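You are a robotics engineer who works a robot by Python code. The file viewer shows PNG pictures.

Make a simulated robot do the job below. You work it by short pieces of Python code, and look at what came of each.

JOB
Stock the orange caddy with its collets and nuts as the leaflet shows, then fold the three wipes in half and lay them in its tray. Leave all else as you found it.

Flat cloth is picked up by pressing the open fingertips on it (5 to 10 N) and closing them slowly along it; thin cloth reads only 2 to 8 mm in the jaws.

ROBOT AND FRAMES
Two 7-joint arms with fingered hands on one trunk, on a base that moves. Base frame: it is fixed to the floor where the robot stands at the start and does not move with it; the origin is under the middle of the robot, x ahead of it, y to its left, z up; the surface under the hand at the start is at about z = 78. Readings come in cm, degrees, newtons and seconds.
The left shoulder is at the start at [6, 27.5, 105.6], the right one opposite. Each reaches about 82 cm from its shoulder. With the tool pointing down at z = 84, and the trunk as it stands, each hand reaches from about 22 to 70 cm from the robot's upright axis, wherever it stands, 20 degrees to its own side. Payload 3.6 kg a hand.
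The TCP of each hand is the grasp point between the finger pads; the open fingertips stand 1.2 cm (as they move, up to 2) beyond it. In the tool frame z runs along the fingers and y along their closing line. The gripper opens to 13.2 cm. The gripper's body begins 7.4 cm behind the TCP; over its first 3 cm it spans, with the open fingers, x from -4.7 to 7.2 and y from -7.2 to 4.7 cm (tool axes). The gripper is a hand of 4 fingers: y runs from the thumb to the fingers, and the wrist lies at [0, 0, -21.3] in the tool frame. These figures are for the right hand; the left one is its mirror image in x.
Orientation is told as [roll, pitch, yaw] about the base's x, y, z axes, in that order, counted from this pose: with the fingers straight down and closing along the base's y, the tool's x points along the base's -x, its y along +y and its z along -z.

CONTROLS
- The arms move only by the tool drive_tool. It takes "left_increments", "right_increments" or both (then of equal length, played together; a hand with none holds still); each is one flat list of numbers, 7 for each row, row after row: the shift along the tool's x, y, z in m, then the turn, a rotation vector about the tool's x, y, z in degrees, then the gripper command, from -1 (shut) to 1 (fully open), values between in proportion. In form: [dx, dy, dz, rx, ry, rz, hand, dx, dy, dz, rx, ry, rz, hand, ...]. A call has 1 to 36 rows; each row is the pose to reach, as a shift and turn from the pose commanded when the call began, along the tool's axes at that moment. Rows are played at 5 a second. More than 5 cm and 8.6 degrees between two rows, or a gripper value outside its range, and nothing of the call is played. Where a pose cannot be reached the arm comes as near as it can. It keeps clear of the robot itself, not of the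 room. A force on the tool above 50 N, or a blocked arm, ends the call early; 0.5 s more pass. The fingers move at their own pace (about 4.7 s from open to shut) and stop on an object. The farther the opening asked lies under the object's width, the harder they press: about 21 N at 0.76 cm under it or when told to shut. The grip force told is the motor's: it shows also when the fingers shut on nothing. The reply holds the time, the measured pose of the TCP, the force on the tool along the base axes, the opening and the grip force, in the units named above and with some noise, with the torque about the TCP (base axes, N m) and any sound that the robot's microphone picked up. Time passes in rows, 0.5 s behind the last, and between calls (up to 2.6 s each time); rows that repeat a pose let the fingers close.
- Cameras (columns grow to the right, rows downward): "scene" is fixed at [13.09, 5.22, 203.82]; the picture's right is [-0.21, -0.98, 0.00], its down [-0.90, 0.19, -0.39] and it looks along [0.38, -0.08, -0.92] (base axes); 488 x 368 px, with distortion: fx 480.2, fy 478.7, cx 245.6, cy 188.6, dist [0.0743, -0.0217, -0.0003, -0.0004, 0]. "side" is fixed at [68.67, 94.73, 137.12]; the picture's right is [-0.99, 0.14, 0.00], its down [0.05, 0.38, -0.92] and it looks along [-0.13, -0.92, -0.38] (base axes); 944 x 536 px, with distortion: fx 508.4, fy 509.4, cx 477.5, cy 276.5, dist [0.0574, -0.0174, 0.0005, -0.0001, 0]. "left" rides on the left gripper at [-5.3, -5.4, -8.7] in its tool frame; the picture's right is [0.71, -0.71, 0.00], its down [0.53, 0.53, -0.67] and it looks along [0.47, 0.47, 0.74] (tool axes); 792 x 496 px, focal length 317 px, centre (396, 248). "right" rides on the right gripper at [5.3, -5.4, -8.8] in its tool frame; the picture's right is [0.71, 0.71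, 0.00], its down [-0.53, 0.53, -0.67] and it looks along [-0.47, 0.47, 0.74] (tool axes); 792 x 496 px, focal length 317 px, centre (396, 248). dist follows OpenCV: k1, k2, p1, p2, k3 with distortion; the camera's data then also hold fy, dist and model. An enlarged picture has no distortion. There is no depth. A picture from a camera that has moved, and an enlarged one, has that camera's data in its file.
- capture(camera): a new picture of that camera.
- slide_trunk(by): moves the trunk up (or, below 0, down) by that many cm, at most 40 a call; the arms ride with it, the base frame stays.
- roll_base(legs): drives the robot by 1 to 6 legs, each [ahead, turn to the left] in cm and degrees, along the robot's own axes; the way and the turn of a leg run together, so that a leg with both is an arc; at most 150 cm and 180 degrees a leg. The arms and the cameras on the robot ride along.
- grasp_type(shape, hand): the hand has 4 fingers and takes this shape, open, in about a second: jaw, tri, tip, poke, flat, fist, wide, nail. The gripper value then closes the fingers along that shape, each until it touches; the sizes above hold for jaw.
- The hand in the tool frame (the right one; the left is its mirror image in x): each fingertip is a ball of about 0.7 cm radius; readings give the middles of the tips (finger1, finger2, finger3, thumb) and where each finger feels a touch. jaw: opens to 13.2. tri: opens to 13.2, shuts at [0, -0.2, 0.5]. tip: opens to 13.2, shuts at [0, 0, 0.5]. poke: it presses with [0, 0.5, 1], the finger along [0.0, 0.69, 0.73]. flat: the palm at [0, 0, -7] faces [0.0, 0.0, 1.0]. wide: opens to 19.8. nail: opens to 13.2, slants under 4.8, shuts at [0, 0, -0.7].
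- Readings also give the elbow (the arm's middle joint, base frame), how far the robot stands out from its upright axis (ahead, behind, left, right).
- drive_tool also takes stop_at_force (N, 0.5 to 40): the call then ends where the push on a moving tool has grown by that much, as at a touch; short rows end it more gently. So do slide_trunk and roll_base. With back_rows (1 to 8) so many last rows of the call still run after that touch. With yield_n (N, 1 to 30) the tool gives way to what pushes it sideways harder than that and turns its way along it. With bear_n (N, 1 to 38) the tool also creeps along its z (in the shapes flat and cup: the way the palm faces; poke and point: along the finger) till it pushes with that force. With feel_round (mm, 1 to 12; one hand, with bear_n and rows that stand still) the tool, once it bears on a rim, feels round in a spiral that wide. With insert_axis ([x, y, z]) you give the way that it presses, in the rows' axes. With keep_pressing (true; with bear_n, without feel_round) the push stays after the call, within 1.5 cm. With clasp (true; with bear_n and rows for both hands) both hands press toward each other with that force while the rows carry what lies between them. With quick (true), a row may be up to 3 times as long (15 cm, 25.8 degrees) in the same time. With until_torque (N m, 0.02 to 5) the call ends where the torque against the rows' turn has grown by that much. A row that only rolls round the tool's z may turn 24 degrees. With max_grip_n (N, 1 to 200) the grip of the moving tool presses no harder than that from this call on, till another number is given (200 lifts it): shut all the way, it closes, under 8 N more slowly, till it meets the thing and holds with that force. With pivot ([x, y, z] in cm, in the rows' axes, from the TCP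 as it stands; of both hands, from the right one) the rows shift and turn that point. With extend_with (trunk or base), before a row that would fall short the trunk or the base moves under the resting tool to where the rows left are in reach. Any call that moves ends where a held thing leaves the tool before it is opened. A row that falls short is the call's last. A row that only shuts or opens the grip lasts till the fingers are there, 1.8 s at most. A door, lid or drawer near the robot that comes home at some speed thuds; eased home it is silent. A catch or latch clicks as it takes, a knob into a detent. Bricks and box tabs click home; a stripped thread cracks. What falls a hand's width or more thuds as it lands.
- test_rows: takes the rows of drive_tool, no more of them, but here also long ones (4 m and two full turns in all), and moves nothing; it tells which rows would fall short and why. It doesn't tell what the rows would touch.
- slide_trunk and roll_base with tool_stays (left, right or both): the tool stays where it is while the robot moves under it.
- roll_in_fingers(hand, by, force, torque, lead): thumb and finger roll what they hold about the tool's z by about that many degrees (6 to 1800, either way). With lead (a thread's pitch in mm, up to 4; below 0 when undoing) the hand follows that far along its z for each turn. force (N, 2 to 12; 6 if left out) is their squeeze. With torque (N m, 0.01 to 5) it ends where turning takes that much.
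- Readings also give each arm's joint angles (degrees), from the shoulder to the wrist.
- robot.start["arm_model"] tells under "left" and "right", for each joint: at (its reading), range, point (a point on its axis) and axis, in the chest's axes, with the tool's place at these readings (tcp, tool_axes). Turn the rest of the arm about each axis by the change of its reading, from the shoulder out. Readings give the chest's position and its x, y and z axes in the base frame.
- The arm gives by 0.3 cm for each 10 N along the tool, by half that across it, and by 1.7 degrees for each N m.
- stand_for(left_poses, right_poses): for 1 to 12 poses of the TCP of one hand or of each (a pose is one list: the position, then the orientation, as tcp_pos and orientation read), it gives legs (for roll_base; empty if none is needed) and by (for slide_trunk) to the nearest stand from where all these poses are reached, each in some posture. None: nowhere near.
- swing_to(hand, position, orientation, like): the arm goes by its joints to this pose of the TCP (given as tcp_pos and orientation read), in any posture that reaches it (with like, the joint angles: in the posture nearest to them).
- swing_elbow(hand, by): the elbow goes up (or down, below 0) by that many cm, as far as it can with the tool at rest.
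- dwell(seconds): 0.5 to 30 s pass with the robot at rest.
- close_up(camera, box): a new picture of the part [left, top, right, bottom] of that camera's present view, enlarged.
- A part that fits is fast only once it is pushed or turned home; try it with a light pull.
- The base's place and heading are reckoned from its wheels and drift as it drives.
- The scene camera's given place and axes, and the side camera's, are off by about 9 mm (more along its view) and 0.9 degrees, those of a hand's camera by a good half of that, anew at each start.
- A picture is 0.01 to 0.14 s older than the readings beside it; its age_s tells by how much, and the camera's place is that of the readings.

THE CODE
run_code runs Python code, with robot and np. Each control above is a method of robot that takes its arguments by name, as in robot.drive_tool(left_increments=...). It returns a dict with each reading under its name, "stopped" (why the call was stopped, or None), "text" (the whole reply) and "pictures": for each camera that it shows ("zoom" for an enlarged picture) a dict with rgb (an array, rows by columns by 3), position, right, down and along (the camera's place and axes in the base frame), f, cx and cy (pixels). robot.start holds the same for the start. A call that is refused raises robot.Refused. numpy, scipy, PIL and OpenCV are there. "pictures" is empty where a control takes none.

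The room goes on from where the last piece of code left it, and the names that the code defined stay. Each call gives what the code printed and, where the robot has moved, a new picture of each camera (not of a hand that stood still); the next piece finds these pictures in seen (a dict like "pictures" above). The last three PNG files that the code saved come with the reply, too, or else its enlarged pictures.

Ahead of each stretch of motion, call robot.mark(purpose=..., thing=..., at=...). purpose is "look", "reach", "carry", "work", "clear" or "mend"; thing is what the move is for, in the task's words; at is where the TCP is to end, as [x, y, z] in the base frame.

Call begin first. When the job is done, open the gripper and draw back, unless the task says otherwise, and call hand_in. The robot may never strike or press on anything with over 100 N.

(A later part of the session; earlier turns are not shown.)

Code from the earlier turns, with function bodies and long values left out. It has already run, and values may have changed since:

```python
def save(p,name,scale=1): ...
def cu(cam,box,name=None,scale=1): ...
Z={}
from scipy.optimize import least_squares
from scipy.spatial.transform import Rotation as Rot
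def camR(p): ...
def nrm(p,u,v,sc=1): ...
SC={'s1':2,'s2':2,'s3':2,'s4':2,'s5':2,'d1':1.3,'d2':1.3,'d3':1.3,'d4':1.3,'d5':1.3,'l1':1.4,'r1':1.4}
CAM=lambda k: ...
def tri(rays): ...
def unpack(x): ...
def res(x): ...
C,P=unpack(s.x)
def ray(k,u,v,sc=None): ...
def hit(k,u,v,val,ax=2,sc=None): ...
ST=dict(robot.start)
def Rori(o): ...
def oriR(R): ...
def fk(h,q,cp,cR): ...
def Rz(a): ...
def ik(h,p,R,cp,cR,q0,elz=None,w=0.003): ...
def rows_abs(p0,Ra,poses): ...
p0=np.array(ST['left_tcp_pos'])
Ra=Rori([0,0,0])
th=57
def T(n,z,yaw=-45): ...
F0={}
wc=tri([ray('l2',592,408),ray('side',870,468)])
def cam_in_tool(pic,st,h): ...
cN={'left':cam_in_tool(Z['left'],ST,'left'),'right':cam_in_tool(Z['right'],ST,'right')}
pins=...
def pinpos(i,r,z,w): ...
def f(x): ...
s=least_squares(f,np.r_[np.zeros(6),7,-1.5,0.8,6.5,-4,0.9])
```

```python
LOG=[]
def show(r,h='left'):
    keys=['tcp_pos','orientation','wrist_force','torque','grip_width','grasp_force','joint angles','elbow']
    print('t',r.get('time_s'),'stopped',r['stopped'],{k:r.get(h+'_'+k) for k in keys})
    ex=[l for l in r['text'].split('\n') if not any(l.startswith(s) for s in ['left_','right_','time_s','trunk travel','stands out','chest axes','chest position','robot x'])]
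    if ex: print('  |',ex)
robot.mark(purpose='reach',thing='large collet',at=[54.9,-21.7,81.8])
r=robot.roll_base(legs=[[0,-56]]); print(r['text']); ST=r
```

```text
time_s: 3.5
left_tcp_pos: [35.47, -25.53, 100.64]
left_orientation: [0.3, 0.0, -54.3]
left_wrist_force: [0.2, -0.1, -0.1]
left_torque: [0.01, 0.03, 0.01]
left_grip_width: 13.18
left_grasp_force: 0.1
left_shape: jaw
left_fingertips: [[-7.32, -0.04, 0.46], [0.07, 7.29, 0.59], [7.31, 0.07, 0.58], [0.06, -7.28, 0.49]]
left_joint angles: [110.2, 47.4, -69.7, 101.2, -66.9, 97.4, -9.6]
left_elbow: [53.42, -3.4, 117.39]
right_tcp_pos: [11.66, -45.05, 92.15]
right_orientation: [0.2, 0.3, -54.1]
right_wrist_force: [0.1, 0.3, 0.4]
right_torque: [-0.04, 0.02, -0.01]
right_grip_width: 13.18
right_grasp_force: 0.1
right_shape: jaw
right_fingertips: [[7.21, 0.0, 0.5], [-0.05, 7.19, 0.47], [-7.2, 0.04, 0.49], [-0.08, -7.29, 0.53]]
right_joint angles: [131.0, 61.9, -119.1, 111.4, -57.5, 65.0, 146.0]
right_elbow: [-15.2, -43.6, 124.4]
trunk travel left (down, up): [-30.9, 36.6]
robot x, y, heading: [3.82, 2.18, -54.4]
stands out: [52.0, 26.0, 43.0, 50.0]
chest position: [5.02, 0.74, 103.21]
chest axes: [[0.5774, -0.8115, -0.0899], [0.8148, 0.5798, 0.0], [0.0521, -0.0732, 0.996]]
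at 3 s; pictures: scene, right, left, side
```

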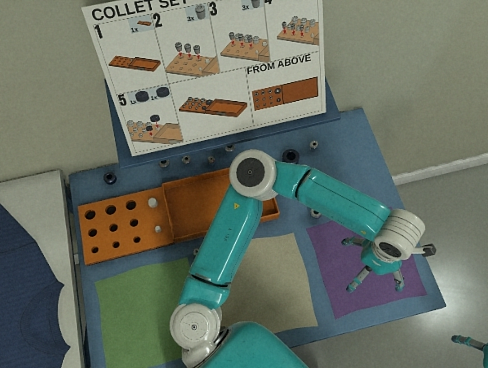

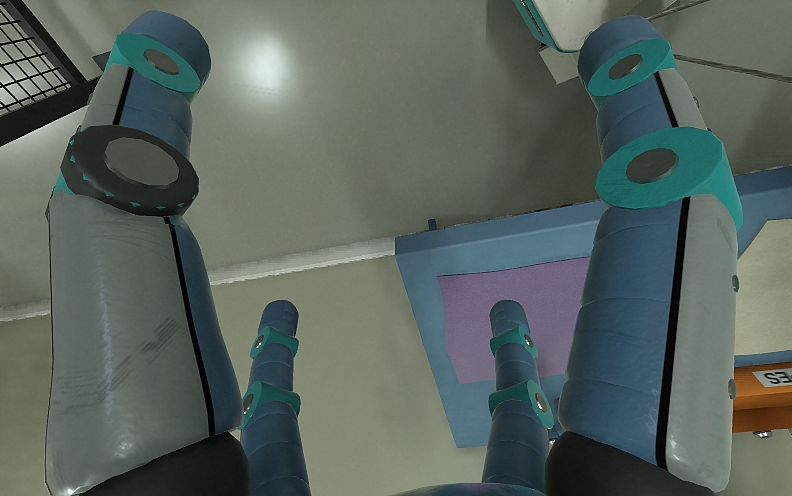

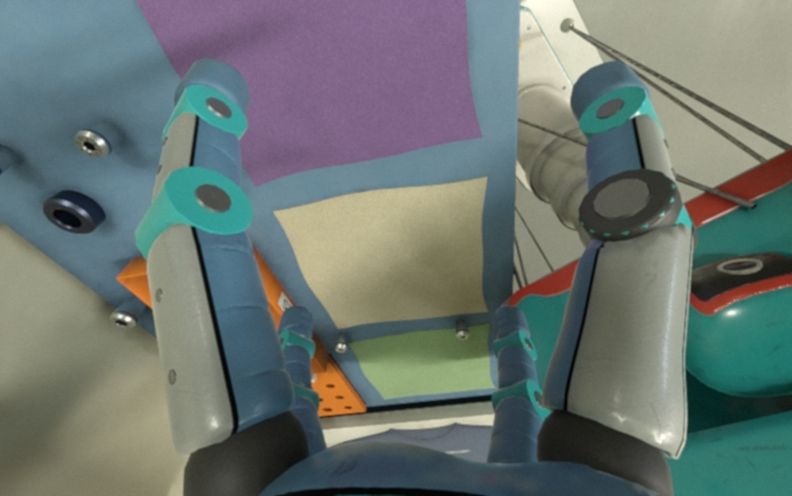

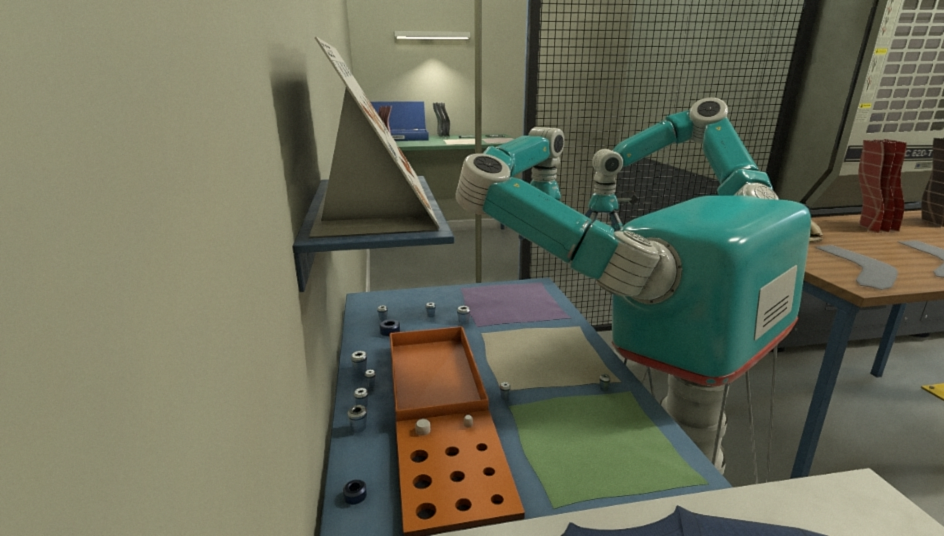

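```python
HC={'left':[cN['left'][0]+s.x[:3],Rot.from_rotvec(s.x[3:6]).as_matrix()@cN['left'][1]],'right':list(cN['right'])}
def toolpose(pic,h='left'):
    Rt=camR(pic)@cN[h][1].T; return np.array(pic['position'])-Rt@cN[h][0],Rt
def hcam(pic,h='left'):
    p,Rt=toolpose(pic,h); return p+Rt@HC[h][0],Rt@HC[h][1]
def hproj(pic,X,h='left',sc=1):
    o,R=hcam(pic,h); v=(np.atleast_2d(X)-o)@R; return ((v[:,:2]/v[:,2:]*pic['f']+[pic['cx'],pic['cy']])+0.5)*sc-0.5
def hhit(pic,u,v,z,h='left',sc=1):
    o,R=hcam(pic,h); d=R@np.r_[nrm(pic,u,v,sc),1]; return o+d*(z-o[2])/d[2]
pic=seen['left']
for n,uv in dict(M3=(87,146),NB=(68,215),pFL=(482,137),pBL=(256,185),bBR=(274,211),bFR=(487,177),S3=(463,334),S2=(341,348),L2=(122,320)).items():
    print(n,hhit(pic,*uv,P[n][2])-P[n])
SA=np.radians(2.64); ex=np.array([np.cos(SA),np.sin(SA),0]); ey=np.array([-np.sin(SA),np.cos(SA),0])
SH0=np.array([61.36,22.53,0])
def d_shelf(X):
    a=(X-SH0)@ex; b=(X-SH0)@ey; z=X[:,2]
    return np.sqrt(np.maximum(-a,0)**2+np.maximum(np.maximum(b,-47.2-b),0)**2+np.maximum(114.0-z,0)**2)
def d_wall(X): return np.where(X[:,2]>107.5,21.9,22.6)-(X-SH0)@ex
def cyl(c,a,r,hl):
    u=np.cross(a,[0.3,0.5,0.8]);u/=np.linalg.norm(u);v=np.cross(a,u);t=np.linspace(0,2*np.pi,16,endpoint=False)
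    ring=r*(np.outer(np.cos(t),u)+np.outer(np.sin(t),v)); return np.vstack([c+ring+a*k for k in(-hl,0,hl)])
def clear(h,q,st):
    cp=np.array(st['chest position']);cR=np.array(st['chest axes']).T
    p,R,pts,axs=fk(h,q,cp,cR);t=np.linspace(0,1,12)[:,None]
    up=pts[1]+(pts[3]-pts[1])*t; fo=pts[3]+(pts[5]-pts[3])*t
    el=cyl(pts[3],axs[3],4.6,5); wr=cyl(pts[5],axs[5],3.8,4.2)
    sh=min(d_shelf(up).min()-4.8,d_shelf(fo).min()-4.3,d_shelf(el).min(),d_shelf(wr).min())
    return p,R,pts,round(sh,1),round(d_wall(wr).min(),1),round(el[:,2].min(),1)
cp=np.array(ST['chest position']);cR=np.array(ST['chest axes']).T
qc=np.array(ST['left_joint angles'])
print(clear('left',qc,ST)[3:],clear('left',qc,ST)[2][1])
for elz in [96,100,104]:
    q,e,pts=ik('left',np.array([54.85,-21.7,87.5]),Rori([0,0,-45]),cp,cR,qc,elz=elz); print(elz,q.round(0),e)
    for t in np.linspace(0,1,6):
        c=clear('left',qc+(q-qc)*t,ST); print('   ',c[0],oriR(c[1]).round(0),c[2][3],c[3:])
```

```text
M3 [2.12 1.39 0.  ]
NB [1.52 1.37 0.  ]
pFL [1.51 0.42 0.  ]
pBL [1.48 0.99 0.  ]
bBR [1.38 1.13 0.  ]
bFR [1.45 0.52 0.  ]
S3 [ 0.73 -0.53  0.  ]
S2 [0.66 0.66 0.  ]
L2 [1.36 1.7  0.  ]
(np.float64(3.7), np.float64(44.5), np.float64(111.0)) [ 29.71  13.4  105.59]
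96 [  65.   53.  -37.   99. -100.  112.  -29.] 0.002374670593547985
    [ 35.43 -25.46 100.81] [  0.  -0. -54.] [ 53.4   -3.38 117.4 ] (np.float64(3.7), np.float64(44.5), np.float64(111.0))
    [ 38.69 -26.13  98.76] [ -1.  -0. -55.] [ 55.39  -2.8  113.4 ] (np.float64(2.4), np.float64(40.8), np.float64(107.1))
    [ 42.36 -26.26  96.4 ] [ -2.  -1. -54.] [ 57.01  -1.65 109.41] (np.float64(0.7), np.float64(36.9), np.float64(103.2))
    [ 46.37 -25.68  93.7 ] [ -3.  -1. -52.] [ 58.24   0.06 105.53] (np.float64(3.1), np.float64(32.9), np.float64(99.3))
    [ 50.59 -24.2   90.7 ] [ -2.  -1. -49.] [ 59.07   2.28 101.85] (np.float64(6.3), np.float64(29.0), np.float64(95.5))
    [ 54.85 -21.7   87.5 ] [ -0.  -0. -45.] [59.49  4.95 98.47] (np.float64(4.4), np.float64(25.3), np.float64(92.0))
100 [ 68.  56. -42.  99. -97. 108. -28.] 0.0001093067471298617
    [ 35.43 -25.46 100.81] [  0.  -0. -54.] [ 53.4   -3.38 117.4 ] (np.float64(3.7), np.float64(44.5), np.float64(111.0))
    [ 38.84 -26.06  98.71] [ -1.  -0. -54.] [ 55.44  -2.56 113.7 ] (np.float64(2.3), np.float64(40.6), np.float64(107.5))
    [ 42.57 -26.11  96.29] [ -2.  -0. -53.] [ 57.13  -1.23 110.04] (np.float64(0.8), np.float64(36.6), np.float64(103.9))
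    [ 46.56 -25.48  93.57] [ -3.  -0. -51.] [ 58.44   0.59 106.51] (np.float64(2.1), np.float64(32.6), np.float64(100.4))
    [ 50.7  -24.04  90.61] [ -2.  -0. -48.] [ 59.38   2.85 103.21] (np.float64(5.1), np.float64(28.8), np.float64(97.1))
    [ 54.85 -21.7   87.5 ] [  0.   0. -45.] [ 59.93   5.48 100.2 ] (np.float64(4.4), np.float64(25.2), np.float64(94.0))
104 [ 75.  62. -55.  99. -90.  99. -28.] 7.977695473361003e-05
    [ 35.43 -25.46 100.81] [  0.  -0. -54.] [ 53.4   -3.38 117.4 ] (np.float64(3.7), np.float64(44.5), np.float64(111.0))
    [ 39.08 -25.94  98.63] [ -1.   0. -53.] [ 55.47  -2.11 114.44] (np.float64(2.2), np.float64(40.3), np.float64(108.2))
    [ 42.93 -25.87  96.13] [ -2.   0. -51.] [ 57.21  -0.46 111.57] (np.float64(0.9), np.float64(36.2), np.float64(105.5))
    [ 46.89 -25.18  93.4 ] [ -2.   0. -49.] [ 58.62   1.52 108.85] (np.float64(0.0), np.float64(32.3), np.float64(102.9))
    [ 50.89 -23.8   90.48] [ -2.   0. -47.] [ 59.7    3.8  106.35] (np.float64(2.0), np.float64(28.6), np.float64(100.6))
    [ 54.85 -21.7   87.5 ] [  0.   0. -45.] [ 60.45   6.32 104.13] (np.float64(4.3), np.float64(25.2), np.float64(98.5))
at 3 s; pictures: none, as the robot has not moved
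```

```python
pts_uv=dict(M3=(87,146),NB=(68,215),pFL=(482,137),pBL=(256,185),bBR=(274,211),bFR=(487,177),S3=(463,334),S2=(341,348),L2=(122,320))
def W2T(X,x): return np.atleast_2d(X)@Rz(x[3]).T+x[:3]
def f(x): return np.r_[np.concatenate([hproj(pic,W2T(P[n],x))[0]-uv for n,uv in pts_uv.items()])/1.5,x[2]/0.3]
s=least_squares(f,np.zeros(4));print(s.x,f(s.x)); OD=s.x.copy()
SH0=W2T([61.36,22.53,0],OD)[0];SH0[2]=0;SA=np.radians(2.64+OD[3]); ex=np.array([np.cos(SA),np.sin(SA),0]); ey=np.array([-np.sin(SA),np.cos(SA),0])
PT={n:W2T(P[n],OD)[0] for n in P}
print(PT['L3'],SH0)
for tgt,elz in [([52,-23,89],98),([54,-22,88.5],98)]:
    q,e,pts=ik('left',np.array(tgt),Rori([0,0,-43]),cp,cR,qc,elz=elz); print(elz,q.round(0),e)
    for t in np.linspace(0,1,9):
        c=clear('left',qc+(q-qc)*t,ST); print('   ',c[0],oriR(c[1]).round(0),c[2][3],[float(v) for v in c[3:]])
```

```text
[ 1.11 -0.31  0.05  1.4 ] [ 1.23 -1.28  0.15  0.79 -0.34 -0.25 -0.5   0.09 -0.89 -0.57  0.02 -0.78 -0.21  2.46 -0.28  0.8   0.5  -0.05  0.18]
[ 56.47 -20.64  82.11] [61.9  23.71  0.  ]
98 [ 70.  52. -40. 100. -97. 112. -22.] 0.001749181512363284
    [ 35.43 -25.46 100.81] [  0.  -0. -54.] [ 53.4   -3.38 117.4 ] [5.0, 46.3, 111.0]
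    [ 37.16 -25.84  99.65] [ -0.  -0. -54.] [ 54.52  -3.19 115.14] [4.5, 44.4, 108.8]
    [ 39.   -26.09  98.41] [ -1.  -0. -54.] [ 55.53  -2.82 112.87] [3.5, 42.4, 106.6]
    [ 40.96 -26.17  97.07] [ -1.  -0. -53.] [ 56.43  -2.27 110.6 ] [2.7, 40.3, 104.4]
    [ 43.03 -26.05  95.63] [ -2.  -1. -52.] [ 57.22  -1.54 108.34] [1.9, 38.2, 102.2]
    [ 45.19 -25.71  94.1 ] [ -2.  -1. -50.] [ 57.88  -0.63 106.12] [3.2, 36.0, 99.9]
    [ 47.42 -25.1   92.48] [ -1.  -0. -48.] [ 58.41   0.44 103.95] [5.0, 33.9, 97.7]
    [ 49.7  -24.21  90.77] [ -1.  -0. -46.] [ 58.82   1.67 101.85] [6.9, 31.8, 95.5]
    [ 52. -23.  89.] [ -0.  -0. -43.] [59.11  3.05 99.84] [8.1, 29.7, 93.4]
98 [ 67.  54. -38.  99. -98. 112. -25.] 0.0012751275636172122
    [ 35.43 -25.46 100.81] [  0.  -0. -54.] [ 53.4   -3.38 117.4 ] [5.0, 46.3, 111.0]
    [ 37.35 -25.87  99.65] [ -1.  -0. -54.] [ 54.64  -3.08 115.03] [4.3, 44.1, 108.7]
    [ 39.42 -26.11  98.38] [ -1.  -0. -54.] [ 55.75  -2.58 112.66] [3.3, 41.8, 106.4]
    [ 41.63 -26.15  96.99] [ -2.  -1. -53.] [ 56.73  -1.87 110.3 ] [2.3, 39.5, 104.1]
    [ 43.97 -25.94  95.49] [ -2.  -1. -52.] [ 57.57  -0.96 107.97] [1.8, 37.1, 101.8]
    [ 46.4  -25.46  93.88] [ -2.  -1. -50.] [ 58.27   0.13 105.69] [3.3, 34.7, 99.5]
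    [ 48.91 -24.66  92.16] [ -2.  -1. -48.] [ 58.82   1.41 103.49] [5.2, 32.3, 97.2]
    [ 51.45 -23.52  90.36] [ -1.  -0. -46.] [ 59.24   2.85 101.38] [7.2, 30.0, 95.0]
    [ 54.  -22.   88.5] [ -0.  -0. -43.] [59.51  4.45 99.38] [6.4, 27.7, 93.0]
at 3 s; pictures: none, as the robot has not moved
```

```python
tgt=np.array([52.5,-22.0,88.5])
q,e,pts=ik('left',tgt,Rori([0,0,-41]),cp,cR,qc,elz=99);print(q,pts[3])
robot.mark(purpose='reach',thing='large collet',at=[56.5,-20.6,81.8])
r=robot.swing_to(hand='left',position=[float(v) for v in tgt],orientation=[0,0,-41],like=[float(v) for v in q]); show(r); ST=r
CMD={'left':[tgt.copy(),Rori([0,0,-41]),1.0]}
print(clear('left',np.array(r['left_joint angles']),r)[3:], r['chest position'],r['robot x, y, heading'])
```

```text
[ 67.66  52.99 -38.97 101.18 -97.28 112.   -20.06] [59.39  4.11 99.35]
t 6.0 stopped None {'tcp_pos': [52.45, -22.01, 88.49], 'orientation': [0.2, -0.1, -41.1], 'wrist_force': [0.0, -0.1, 0.0], 'torque': [0.0, 0.0, 0.01], 'grip_width': 13.18, 'grasp_force': 0.0, 'joint angles': [71.8, 56.7, -46.0, 101.6, -93.2, 106.7, -19.3], 'elbow': [59.91, 4.8, 101.89]}
(np.float64(6.6), np.float64(29.3), np.float64(95.8)) [4.99, 0.79, 103.29] [3.84, 2.2, -54.4]
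at 6 s; pictures: scene, left, side
```

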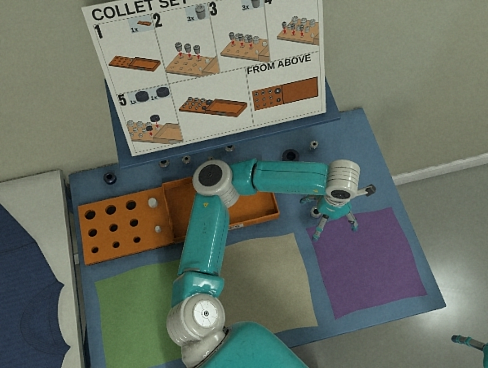

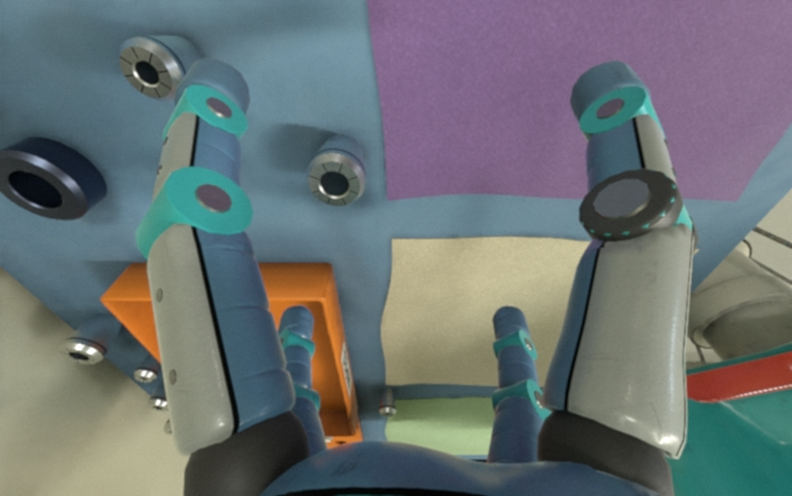

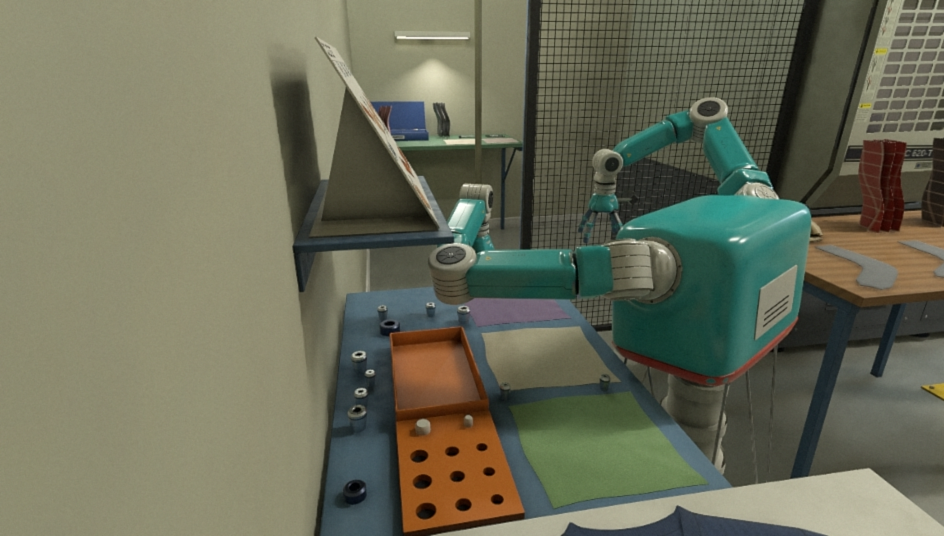

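```python
def hzoom(X,half=50,name=None,sc=1,h='left'):
    pic=robot.capture(camera=h)['pictures'][h]
    u,v=hproj(pic,X,h)[0]
    box=[int(max(0,u-half*1.6)),int(max(0,v-half)),int(min(792,u+half*1.6)),int(min(496,v+half))]
    z=cu(h,box,name,sc); return z
V1=hzoom(PT['L3']-[0,0,1],45,'a.png',1.4); print(hproj(V1,PT['L3'],sc=1.4),V1['f'])
V1m=hzoom(PT['M3']-[0,0,1],50,'b.png',1.4); print(hproj(V1m,PT['M3'],sc=1.4))
V1full=seen['left']
```

```text
[[536.97 420.89]] 1743.7
[[467.55 383.02]]
at 6 s; pictures: a.png, b.png
```

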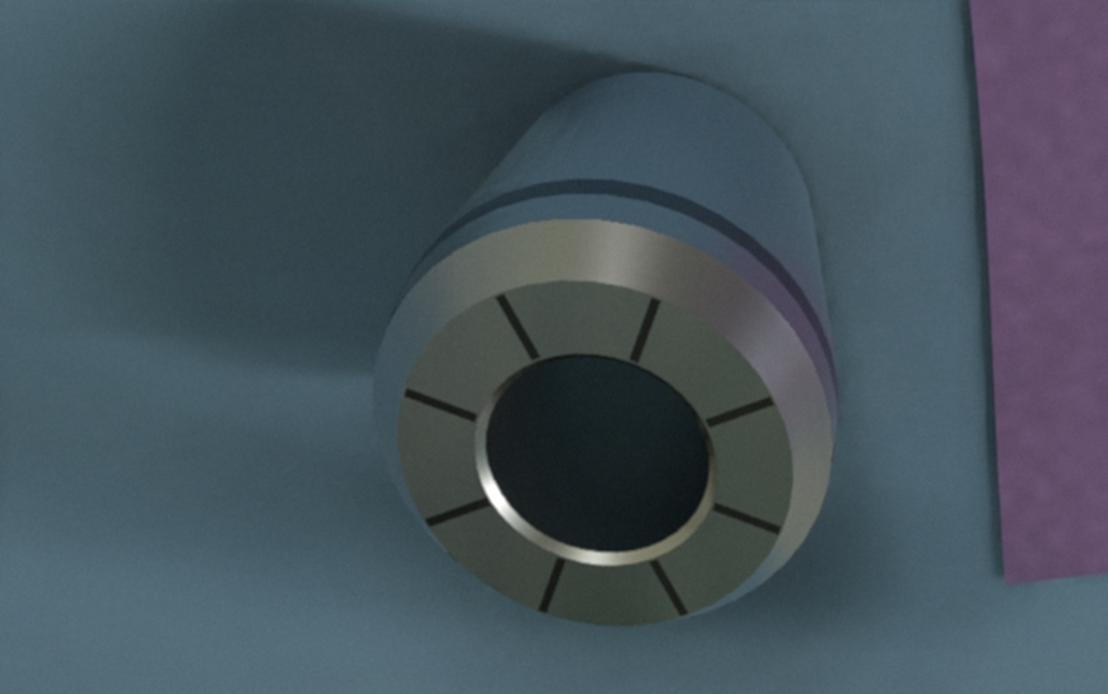

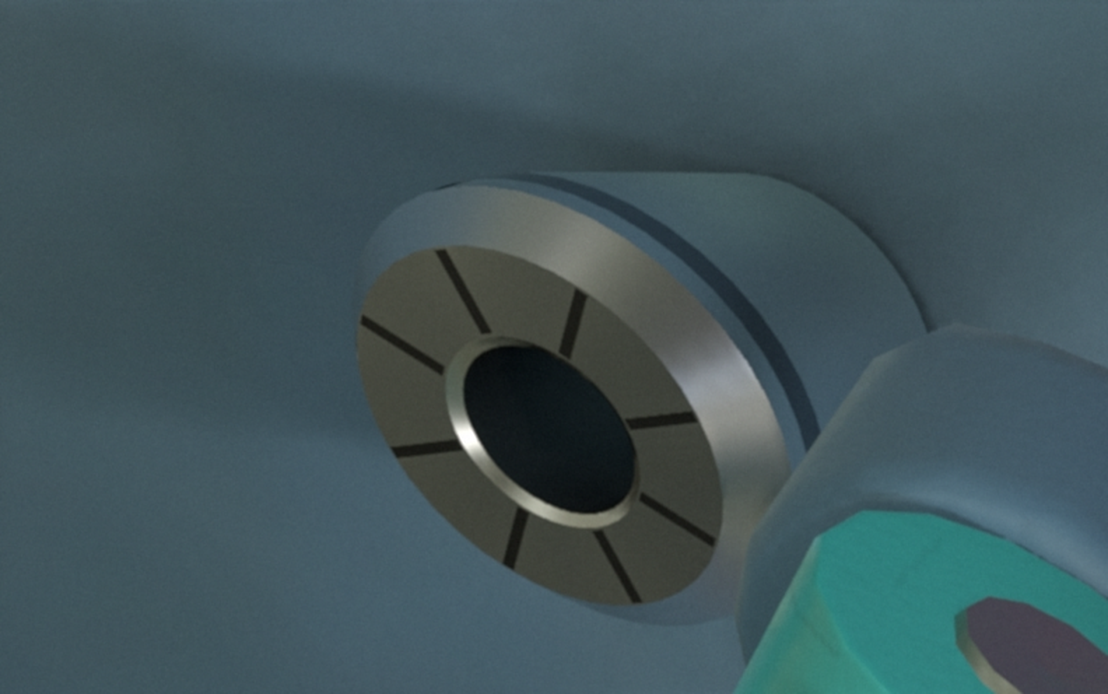

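```python
def fit_top(pic,uvs,sc,r=None,z=None,idx=None,free=False,h='left'):
    uvs=np.array(uvs,float); idx=np.arange(len(uvs)) if idx is None else np.array(idx)
    o,R=hcam(pic,h); best=None
    c0=hhit(pic,*uvs.mean(0),z if z is not None else o[2]-12,h,sc)
    for sg in (1,-1):
      for ph in (0,2,4):
        def model(x):
            rr=r if r is not None else x[2]; c=np.array([x[0],x[1],z if r is None else x[2]])
            a=x[3]+sg*idx*np.pi/4; Rt=Rot.from_rotvec([x[4],x[5],0]).as_matrix() if free else np.eye(3)
            return c,rr,Rt,c+(rr*np.c_[np.cos(a),np.sin(a),0*a])@Rt.T
        f=lambda x: np.r_[(hproj(pic,model(x)[3],h,sc)-uvs).ravel(),x[4:6]*0.1]
        s=least_squares(f,[c0[0],c0[1],1.2 if r is None else c0[2],ph,0,0])
        if best is None or s.cost<best[0]-1e-6: best=(s.cost,)+model(s.x)[:3]
    return dict(c=best[1],r=round(float(best[2]),4),n=best[3][:,2],rms=round(float(np.sqrt(best[0]/len(uvs))),2))
uL=[(500,296),(657,299),(773,401),(780,531),(685,615),(543,611),(427,522),(405,393)]
uM=[(440,250),(582,292),(697,417),(715,543),(638,602),(508,568),(392,452),(361,319)]
print(fit_top(V1,uL,1.4,z=82.1),fit_top(V1,uL,1.4,z=82.1,free=True),PT['L3'])
print(fit_top(V1m,uM,1.4,z=81.5),fit_top(V1m,uM,1.4,z=81.5,free=True),PT['M3'])
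def circ(c,r,n=None,k=90):
    t=np.linspace(0,2*np.pi,k); X=r*np.c_[np.cos(t),np.sin(t),0*t]
    if n is not None:
        X=X@Rot.from_rotvec(np.cross([0,0,1],n)).as_matrix().T
    return np.array(c)+X
def ring_at(pic,sc,c,uvs,h='left'):
    def f(x):
        return [np.linalg.norm(hhit(pic,u,v,c[2]-x[1],h,sc)[:2]-c[:2])-x[0] for u,v in uvs]
    s=least_squares(f,[1.5,0.5]); return s.x,np.abs(s.fun).max()
c=fit_top(V1,uL,1.4,z=82.1)['c']
print('chamfer',ring_at(V1,1.4,c,[(580,218),(450,254),(385,330),(373,400),(720,260),(810,350),(834,430),(800,545)]))
print('groove top',ring_at(V1,1.4,c,[(580,193),(470,219),(700,226),(800,315)]))
print('bottom',ring_at(V1,1.4,c,[(645,72),(580,87),(720,90),(775,132),(803,180),(545,112)]))
c=fit_top(V1m,uM,1.4,z=81.5)['c']
print('chamfer',ring_at(V1m,1.4,c,[(470,184),(400,203),(360,260),(600,225),(720,330),(790,460),(680,625)]))
print('bottom',ring_at(V1m,1.4,c,[(760,174),(820,197),(880,250),(925,320)]))
```

```text
{'c': array([ 56.08, -20.32,  82.1 ]), 'r': 1.3798, 'n': array([0., 0., 1.]), 'rms': 0.68} {'c': array([ 56.08, -20.32,  82.1 ]), 'r': 1.3793, 'n': array([-0.01,  0.  ,  1.  ]), 'rms': 0.43} [ 56.47 -20.64  82.11]
{'c': array([ 64.31, -25.09,  81.5 ]), 'r': 1.0398, 'n': array([0., 0., 1.]), 'rms': 1.09} {'c': array([ 64.31, -25.09,  81.5 ]), 'r': 1.0342, 'n': array([-0.02, -0.  ,  1.  ]), 'rms': 0.5} [ 64.66 -25.36  81.49]
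chamfer (array([1.65, 0.42]), np.float64(0.014036195654719474))
groove top (array([1.7 , 0.65]), np.float64(0.034461360024429455))
bottom (array([1.28, 3.77]), np.float64(0.0445879119853938))
chamfer (array([1.3, 0.4]), np.float64(0.012990720320577687))
bottom (array([0.98, 3.25]), np.float64(0.009470629615627835))
at 6 s; pictures: none, as the robot has not moved
```

```python
def G(w): return float(np.clip(2*w/13.2-1,-1,1))
def smooth_path(pts,rad):
    pts=[np.array(p,float) for p in pts]; out=[pts[0]]
    for i in range(1,len(pts)-1):
        a,b,c=pts[i-1],pts[i],pts[i+1]; la=np.linalg.norm(b-a);lc=np.linalg.norm(c-b)
        if la<1e-6 or lc<1e-6: continue
        r_=rad[i-1] if hasattr(rad,'__len__') else rad
        s=b+(a-b)/la*min(r_,la*(0.5 if i>1 else 0.7)); e=b+(c-b)/lc*min(r_,lc*(0.5 if i<len(pts)-2 else 0.7))
        for t in np.linspace(0,1,12): out.append((1-t)**2*s+2*t*(1-t)*b+t*t*e)
    out.append(pts[-1]); return np.array(out)
def plan(h,way,R=None,g=None,vmax=3.5,acc=0.9,nmin=2,rad=3,rspan=(0,1),n=None):
    p0,Ra,g0=CMD[h]; R=Ra if R is None else R; g=g0 if g is None else g
    path=smooth_path([p0]+list(way),rad); sl=np.r_[0,np.cumsum(np.linalg.norm(np.diff(path,axis=0),axis=1))]; L=sl[-1]
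    rv=Rot.from_matrix(Ra.T@R).as_rotvec(); ang=np.degrees(np.linalg.norm(rv))
    v=min(vmax,np.sqrt(max(L,1e-6)*acc)); ta=v/acc; Tt=max(L,1e-6)/v+ta
    N=n or int(max(nmin,np.ceil(Tt),np.ceil(ang*1.6/7.5/(rspan[1]-rspan[0]))))
    out=[]
    for k in range(1,N+1):
        t=Tt*k/N
        s_=0.5*acc*t*t if t<ta else (0.5*v*ta+v*(t-ta) if t<Tt-ta else L-0.5*acc*(Tt-t)**2)
        p=np.array([np.interp(s_,sl,path[:,j]) for j in range(3)])
        u=np.clip((k/N-rspan[0])/(rspan[1]-rspan[0]),0,1);u=u*u*(3-2*u)
        out.append((p,Ra@Rot.from_rotvec(rv*u).as_matrix(),g))
    return out
def play(h,poses,quiet=False,**kw):
    global ST
    p0,Ra,_=CMD[h]
    r=robot.drive_tool(**{h+'_increments':rows_abs(p0,Ra,poses)},**kw); ST=r
    CMD[h]=[np.array(poses[-1][0],float),poses[-1][1],poses[-1][2]]
    if r['stopped'] or 'bear_n' in kw or 'yield_n' in kw:
        CMD[h][0]=np.array(r[h+'_tcp_pos'],float)
    LOG.append(r['text'])
    if not quiet:
        show(r,h); print('  cmd',CMD[h][0],'clear shelf/wall/elbow-low',[float(v) for v in clear(h,np.array(r[h+'_joint angles']),r)[3:]])
    return r
def go(h,way,R=None,g=None,kw={},**k): return play(h,plan(h,way,R,g,**k),**kw)
def hold(h,g,n=1,**kw): return play(h,[(CMD[h][0],CMD[h][1],g)]*n,**kw)
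cL3=fit_top(V1,uL,1.4,r=1.38)['c']
r=go('left',[[cL3[0]-1,cL3[1]-0.4,86],[cL3[0],cL3[1],84.2]],g=G(5.0),nmin=13)
print(r['left_fingertips'])
V2=hzoom(cL3-[0,0,0.5],80,'a.png',1.4); print(hproj(V2,cL3,sc=1.4))
```

```text
t 10.4 stopped None {'tcp_pos': [55.98, -20.31, 84.23], 'orientation': [0.2, 0.0, -41.1], 'wrist_force': [0.1, 0.1, 0.1], 'torque': [-0.02, 0.01, 0.01], 'grip_width': 4.94, 'grasp_force': 0.2, 'joint angles': [70.6, 63.5, -54.6, 100.8, -92.6, 96.5, -25.6], 'elbow': [60.79, 8.11, 102.69]}
  | ["left joints allow a turn about the tool's z of: [140.0, -200.0]"]
  cmd [ 56.08 -20.32  84.2 ] clear shelf/wall/elbow-low [6.1, 26.0, 97.2]
[[-3.16, -0.05, 0.54], [0.02, 3.07, 0.46], [3.12, 0.04, 0.43], [-0.05, -3.18, 0.55]]
[[556.65 379.16]]
at 10 s; pictures: scene, left, side, a.png
```

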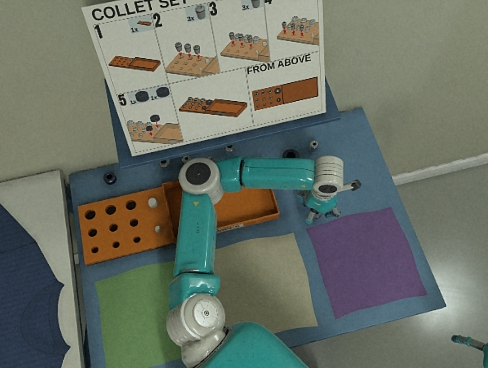

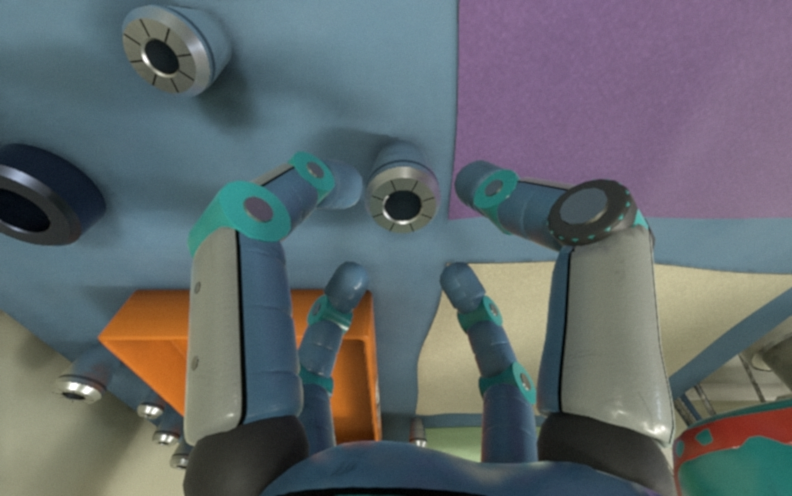

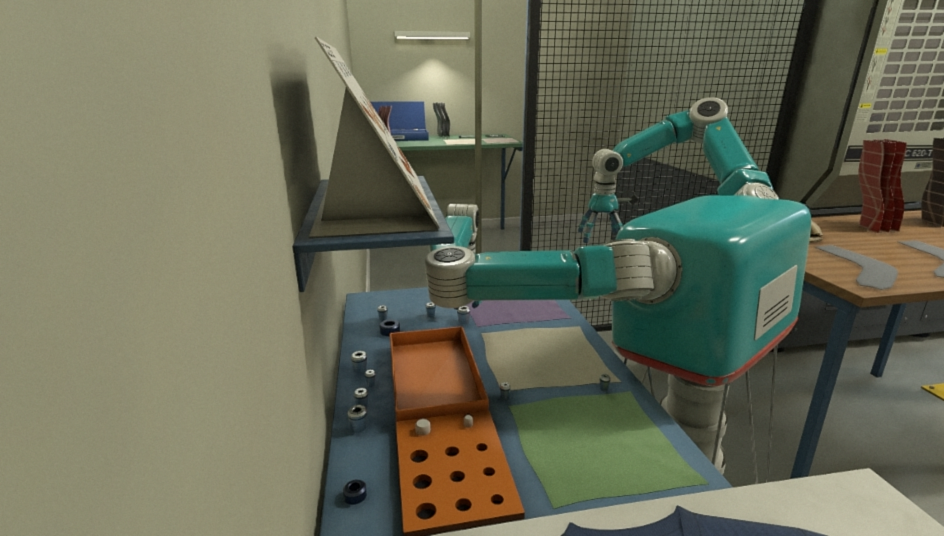

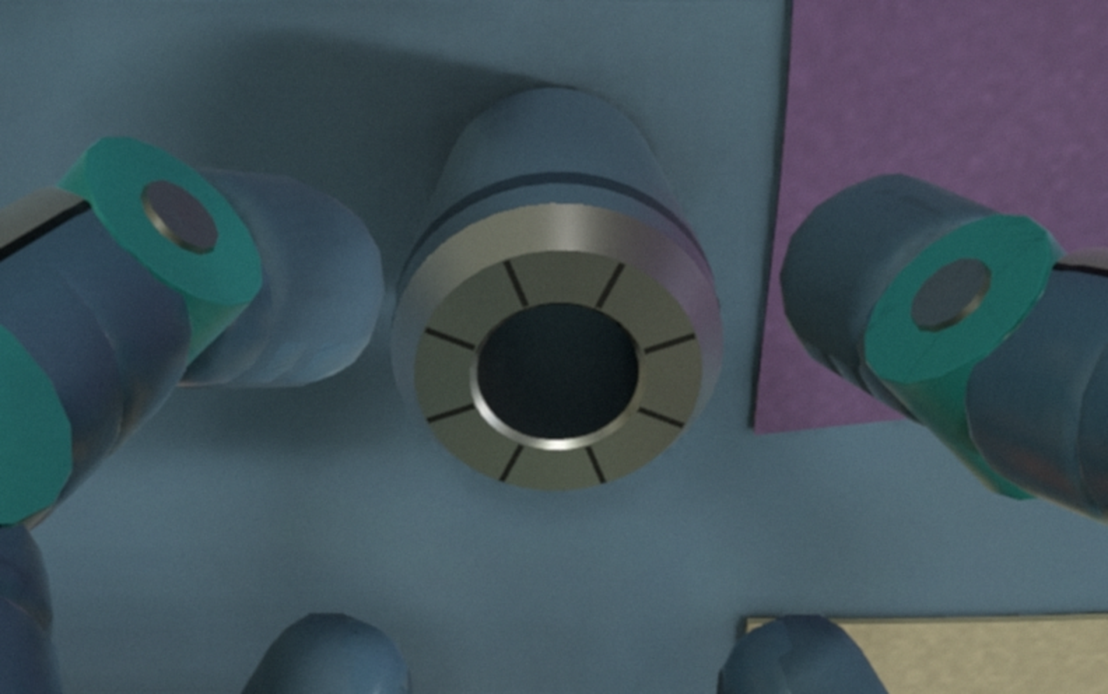

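```python
uL2=[(506,260),(623,264),(695,336),(684,426),(604,483),(502,481),(428,421),(426,329)]
print(fit_top(V2,uL2,1.4,r=1.38),fit_top(V2,uL2,1.4,r=1.38,free=True),cL3)
tips=np.array(ST['left_fingertips']); tips0=np.array(robot.start['left_fingertips'])
sil=[(V2,tips[0],[(384,280),(355,215),(372,335),(340,372),(376,245)]),(V2,tips[3],[(782,275),(797,228),(800,335),(835,192)]),(V2,tips[1],[(330,613),(283,635),(398,655),(365,622)]),(V2,tips[2],[(805,615),(735,650),(855,640),(770,622)]),
(F0['a'],tips0[0],[(470,28),(425,50),(540,45),(590,80),(615,130),(385,110)]),(F0['b'],tips0[3],[(540,37),(480,50),(420,88),(385,150),(585,55)]),(F0['c'],tips0[1],[(145,126),(100,137),(185,150)]),(F0['c'],tips0[2],[(915,128),(875,145),(965,150)])]
def f(x):
    o=cN['left'][0]+x[:3];R=Rot.from_rotvec(x[3:6]).as_matrix()@cN['left'][1];r=[]
    for q,i,k in pins:
        v=R.T@(pinpos(i,*x[6+3*k:9+3*k])-o); r+=list((v[:2]/v[2]-q)*317/1.0)
    for pc,t,uvs in sil:
        for uv in uvs:
            d=R@np.r_[nrm(pc,*uv,1.4),1]; d/=np.linalg.norm(d); r.append((np.linalg.norm(np.cross(t-o,d))-x[12])/0.07)
    return np.r_[r,x[:3]/0.3,np.degrees(x[3:6])/0.3]
s=least_squares(f,np.r_[np.zeros(6),7,-1.5,0.8,6.5,-4,0.9,0.7]);print(s.x[:3],np.degrees(s.x[3:6]),s.x[6:],'\n',f(s.x))
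HC['left']=[cN['left'][0]+s.x[:3],Rot.from_rotvec(s.x[3:6]).as_matrix()@cN['left'][1]]
print(fit_top(V2,uL2,1.4,r=1.38,free=True),fit_top(V1,uL,1.4,r=1.38,free=True),toolpose(V2)[0])
```

```text
{'c': array([ 56.05, -20.26,  82.01]), 'r': 1.38, 'n': array([0., 0., 1.]), 'rms': 0.46} {'c': array([ 56.05, -20.25,  81.99]), 'r': 1.38, 'n': array([-0.01, -0.01,  1.  ]), 'rms': 0.34} [ 56.08 -20.32  82.1 ]
[-0.39  0.22  0.23] [ 0.19 -0.25 -0.24] [ 6.8  -1.23  0.65  5.78 -3.85  0.7   0.73] 
 [-0.56 -0.24 -0.55  0.27  0.04  0.55  0.17 -0.55 -0.07  0.12  0.14 -0.23 -0.19 -0.33  0.11  0.69 -0.22 -0.69 -0.45 -0.81 -0.14  0.52  1.09 -1.64 -0.56  1.06
 -0.23  1.2   0.38 -0.51 -0.78 -0.49  0.38  0.61  0.56  0.24  0.21  0.85  1.19 -0.15 -0.55  0.83 -1.23 -0.51 -0.08 -0.36 -1.32  0.72  0.78  0.63 -0.83 -0.8 ]
{'c': array([ 56.06, -20.41,  81.74]), 'r': 1.38, 'n': array([-0.  , -0.01,  1.  ]), 'rms': 0.34} {'c': array([ 56.07, -20.49,  81.84]), 'r': 1.38, 'n': array([-0.01,  0.  ,  1.  ]), 'rms': 0.43} [ 55.95 -20.37  84.24]
at 10 s; pictures: none, as the robot has not moved
```

```python
def meas(h='left'): return np.array(ST[h+'_tcp_pos'],float)
def cmd_for(X,h='left'): return np.array(X,float)+CMD[h][0]-meas(h)
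t=cmd_for([56.06,-20.41,81.45])
ps=plan('left',[t],nmin=5)
ps+=[(t,CMD['left'][1],G(2.0))]*5
r=play('left',ps,max_grip_n=10)
print(r['text'])
V3=hzoom(meas(),80,'a.png',1.4)
```

```text
t 13.3 stopped None {'tcp_pos': [56.11, -20.4, 81.41], 'orientation': [0.2, 0.0, -41.1], 'wrist_force': [0.3, 0.0, 0.1], 'torque': [0.0, 0.04, 0.01], 'grip_width': 3.01, 'grasp_force': 8.6, 'joint angles': [68.1, 62.5, -56.0, 100.3, -95.2, 93.7, -26.0], 'elbow': [60.7, 8.2, 101.32]}
  | ["left joints allow a turn about the tool's z of: [140.0, -200.0]"]
  cmd [ 56.16 -20.42  81.42] clear shelf/wall/elbow-low [7.7, 26.4, 95.9]
time_s: 13.3
left_tcp_pos: [56.11, -20.4, 81.41]
left_orientation: [0.2, 0.0, -41.1]
left_wrist_force: [0.3, 0.0, 0.1]
left_mean force: [0.1, -0.05, 0.09]
left_torque: [0.0, 0.04, 0.01]
left_grip_width: 3.01
left_grasp_force: 8.6
left_shape: jaw
left_fingertips: [[-2.11, 0.03, 0.52], [0.01, 2.01, 0.41], [2.05, -0.01, 0.37], [-0.03, -2.02, 0.46]]
left_touch: [[-1.77, 0.09, 0.46], [0.01, 1.63, 0.36], [1.59, -0.11, 0.41], [-0.02, -1.6, 0.56]]
left_joint angles: [68.1, 62.5, -56.0, 100.3, -95.2, 93.7, -26.0]
left_elbow: [60.7, 8.2, 101.32]
right_tcp_pos: [11.69, -45.04, 92.17]
right_orientation: [0.2, 0.3, -54.1]
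right_wrist_force: [0.1, 0.0, 0.2]
right_mean force: [0.03, -0.02, 0.23]
right_torque: [-0.01, 0.01, -0.01]
right_grip_width: 13.18
right_grasp_force: 0.0
right_shape: jaw
right_fingertips: [[7.21, 0.0, 0.5], [-0.05, 7.19, 0.47], [-7.2, 0.04, 0.49], [-0.08, -7.29, 0.53]]
right_joint angles: [131.0, 61.9, -119.2, 111.3, -57.5, 64.9, 146.0]
right_elbow: [-15.19, -43.5, 124.5]
left joints allow a turn about the tool's z of: [140.0, -200.0]
trunk travel left (down, up): [-30.9, 36.6]
robot x, y, heading: [3.84, 2.2, -54.4]
stands out: [58.0, 26.0, 57.0, 50.0]
chest position: [5.01, 0.78, 103.26]
chest axes: [[0.5773, -0.8116, -0.0893], [0.8149, 0.5796, -0.0001], [0.0518, -0.0727, 0.996]]
at 13 s; pictures: scene, left, side, a.png
```

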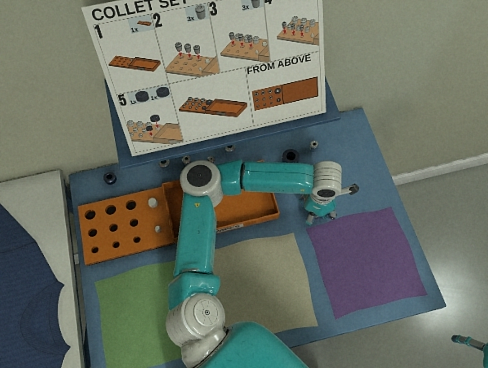

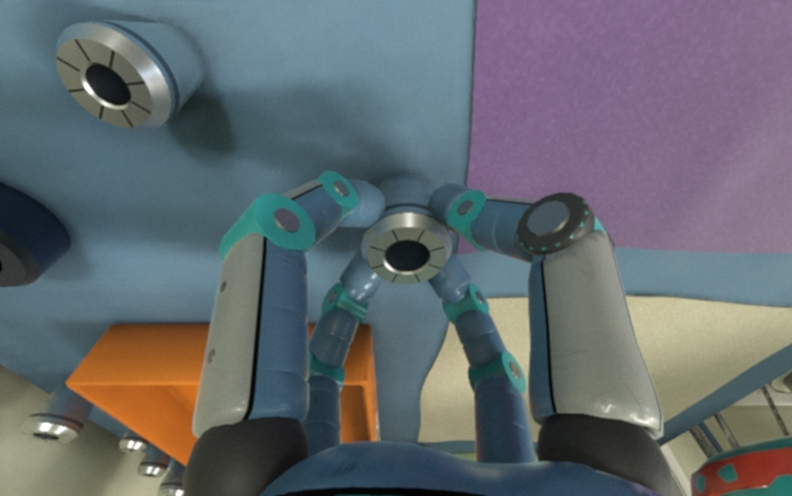

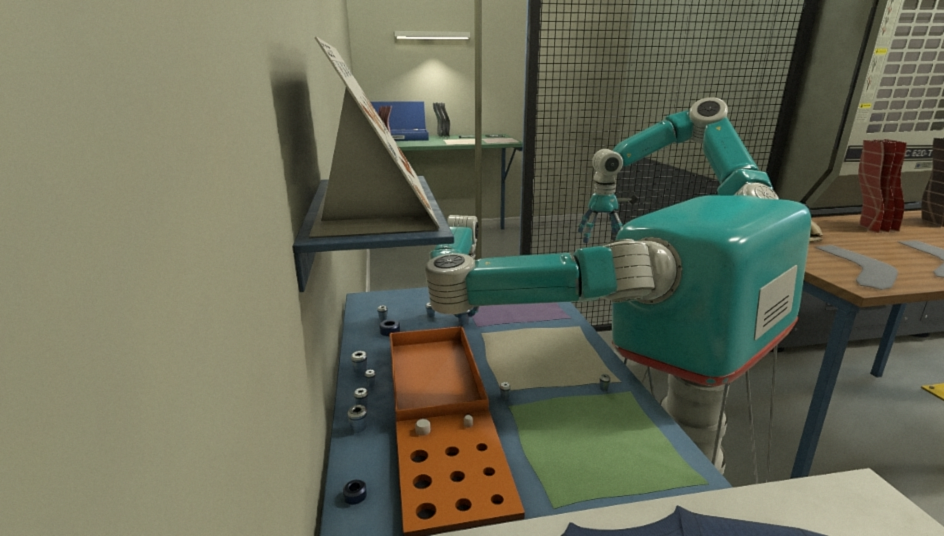

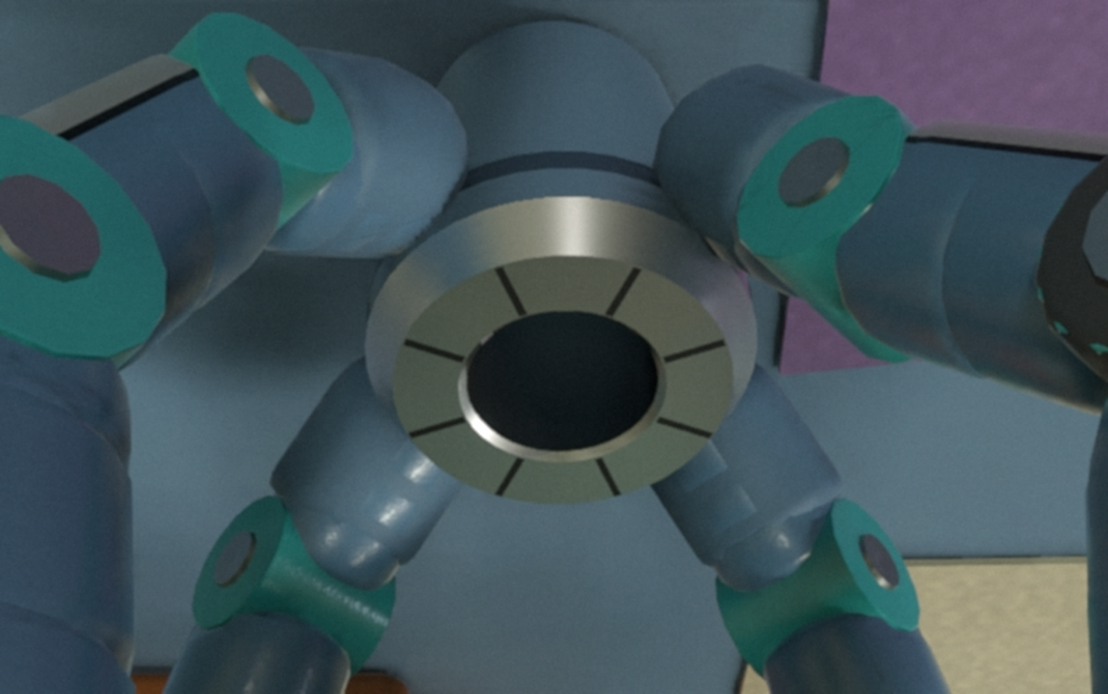

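```python
uL3=[(499,268),(639,269),(724,343),(711,435),(618,494),(499,494),(411,435),(404,343)]
ft=fit_top(V3,uL3,1.4,r=1.38,free=True);print(ft,toolpose(V3)[0])
def sim(h,q,poses,st,W=np.ones(7)):
    cp=np.array(st['chest position']);cR=np.array(st['chest axes']).T;q=np.array(q,float);out=[]
    pp,RR,_,_=fk(h,q,cp,cR)
    for p,R,g in poses:
        for it in range(8):
            pp,RR,pts,axs=fk(h,q,cp,cR)
            J=np.vstack([np.cross(axs,pp-pts).T/100,axs.T])*W
            e=np.r_[(p-pp)/100,Rot.from_matrix(R@RR.T).as_rotvec()]/(8-it)**0.8
            q=q+np.degrees(W*(J.T@np.linalg.solve(J@J.T+1e-6*np.eye(6),e)))
        out.append(q.copy())
    return out
Rw=Rori([0,0,-41])
print(sim('left',[71.8,56.7,-46.0,101.6,-93.2,106.7,-19.3],[(np.array([55,-20.7,86]),Rw,0),(np.array([55.98,-20.31,84.23]),Rw,0),(np.array([56.11,-20.4,81.41]),Rw,0)],ST)[1:])
H=PT['HL1'];print(H)
ps=plan('left',[[56.1,-20.4,87.3],[H[0],H[1]-4,87.3],[H[0],H[1],85.5]])
print(len(ps))
for q,pz in zip(sim('left',ST['left_joint angles'],ps,ST),ps):
    c=clear('left',q,ST);print(pz[0],q.round(0),c[2][3].round(0),[float(v) for v in c[3:]])
```

```text
{'c': array([ 56.05, -20.33,  81.8 ]), 'r': 1.38, 'n': array([-0.01,  0.01,  1.  ]), 'rms': 0.59} [ 56.06 -20.46  81.4 ]
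[array([ 65.43,  60.25, -46.68, 100.32, -96.63, 101.49, -26.13]), array([ 62.95,  59.37, -48.06,  99.79, -99.2 ,  98.69, -26.89])]
[67.82 40.16 79.9 ]
23
[ 56.15 -20.42  81.87] [ 68.  63. -56. 100. -95.  94. -26.] [ 61.   8. 101.] [7.6, 26.3, 96.0]
[ 56.14 -20.41  83.22] [ 70.  63. -55. 100. -94.  95. -26.] [ 61.   8. 102.] [6.8, 26.1, 96.6]
[ 56.15 -20.26  85.45] [ 71.  64. -54. 100. -92.  97. -26.] [ 61.   8. 103.] [5.6, 25.7, 97.6]
[ 56.59 -18.02  87.27] [ 71.  68. -52. 104. -89.  98. -26.] [ 61.  10. 104.] [4.3, 24.9, 98.6]
[ 57.3 -14.6  87.3] [ 68.  75. -50. 109. -87.  97. -27.] [ 61.  14. 105.] [3.5, 24.0, 99.4]
[ 58.01 -11.18  87.3 ] [ 64.  81. -49. 113. -85.  95. -29.] [ 61.  17. 106.] [2.5, 23.2, 100.5]
[58.72 -7.75 87.3 ] [ 60.  89. -47. 117. -83.  91. -32.] [ 60.  21. 108.] [0.9, 22.4, 102.0]
[59.43 -4.33 87.3 ] [ 56.  96. -46. 120. -80.  87. -36.] [ 59.  25. 110.] [0.0, 21.6, 103.8]
[60.14 -0.91 87.3 ] [ 52. 105. -47. 122. -77.  82. -42.] [ 57.  28. 112.] [0.8, 21.0, 106.1]
[60.85  2.51 87.3 ] [ 49. 113. -49. 124. -74.  75. -48.] [ 54.  30. 115.] [0.9, 20.0, 108.7]
[61.56  5.94 87.3 ] [ 48. 121. -53. 125. -70.  70. -56.] [ 52.  32. 118.] [0.5, 18.7, 111.1]
[62.27  9.36 87.3 ] [ 47. 128. -58. 125. -67.  65. -64.] [ 49.  33. 120.] [0.0, 17.3, 112.9]
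[62.98 12.78 87.3 ] [ 47. 133. -64. 124. -65.  62. -72.] [ 47.  34. 121.] [-0.4, 16.1, 114.3]
[63.68 16.2  87.3 ] [ 48. 137. -70. 122. -63.  60. -80.] [ 46.  34. 122.] [-0.8, 15.1, 115.1]
[64.39 19.63 87.3 ] [ 49. 140. -75. 120. -61.  59. -88.] [ 44.  35. 122.] [-1.1, 14.1, 115.6]
[65.1  23.05 87.3 ] [ 50. 142. -81. 116. -59.  58. -96.] [ 43.  36. 123.] [-0.9, 13.2, 115.7]
[65.81 26.47 87.3 ] [  51.  143.  -86.  112.  -57.   58. -103.] [ 42.  36. 122.] [1.1, 12.4, 115.7]
[66.52 29.9  87.3 ] [  53.  144.  -91.  108.  -56.   59. -110.] [ 42.  37. 122.] [2.5, 11.7, 115.4]
[67.23 33.32 87.3 ] [  55.  144.  -95.  102.  -54.   60. -117.] [ 42.  37. 122.] [5.1, 11.1, 114.9]
[67.69 36.39 86.93] [  57.  143. -100.   97.  -52.   60. -124.] [ 42.  37. 121.] [8.2, 10.7, 114.3]
[67.81 38.52 86.23] [  58.  143. -104.   94.  -51.   60. -128.] [ 42.  38. 121.] [10.4, 10.7, 113.8]
[67.82 39.75 85.68] [  59.  142. -106.   92.  -50.   59. -130.] [ 42.  38. 120.] [11.6, 11.1, 113.5]
[67.82 40.16 85.5 ] [  60.  142. -107.   91.  -50.   59. -131.] [ 42.  38. 120.] [11.9, 11.1, 113.3]
at 13 s; pictures: none, as the robot has not moved
```

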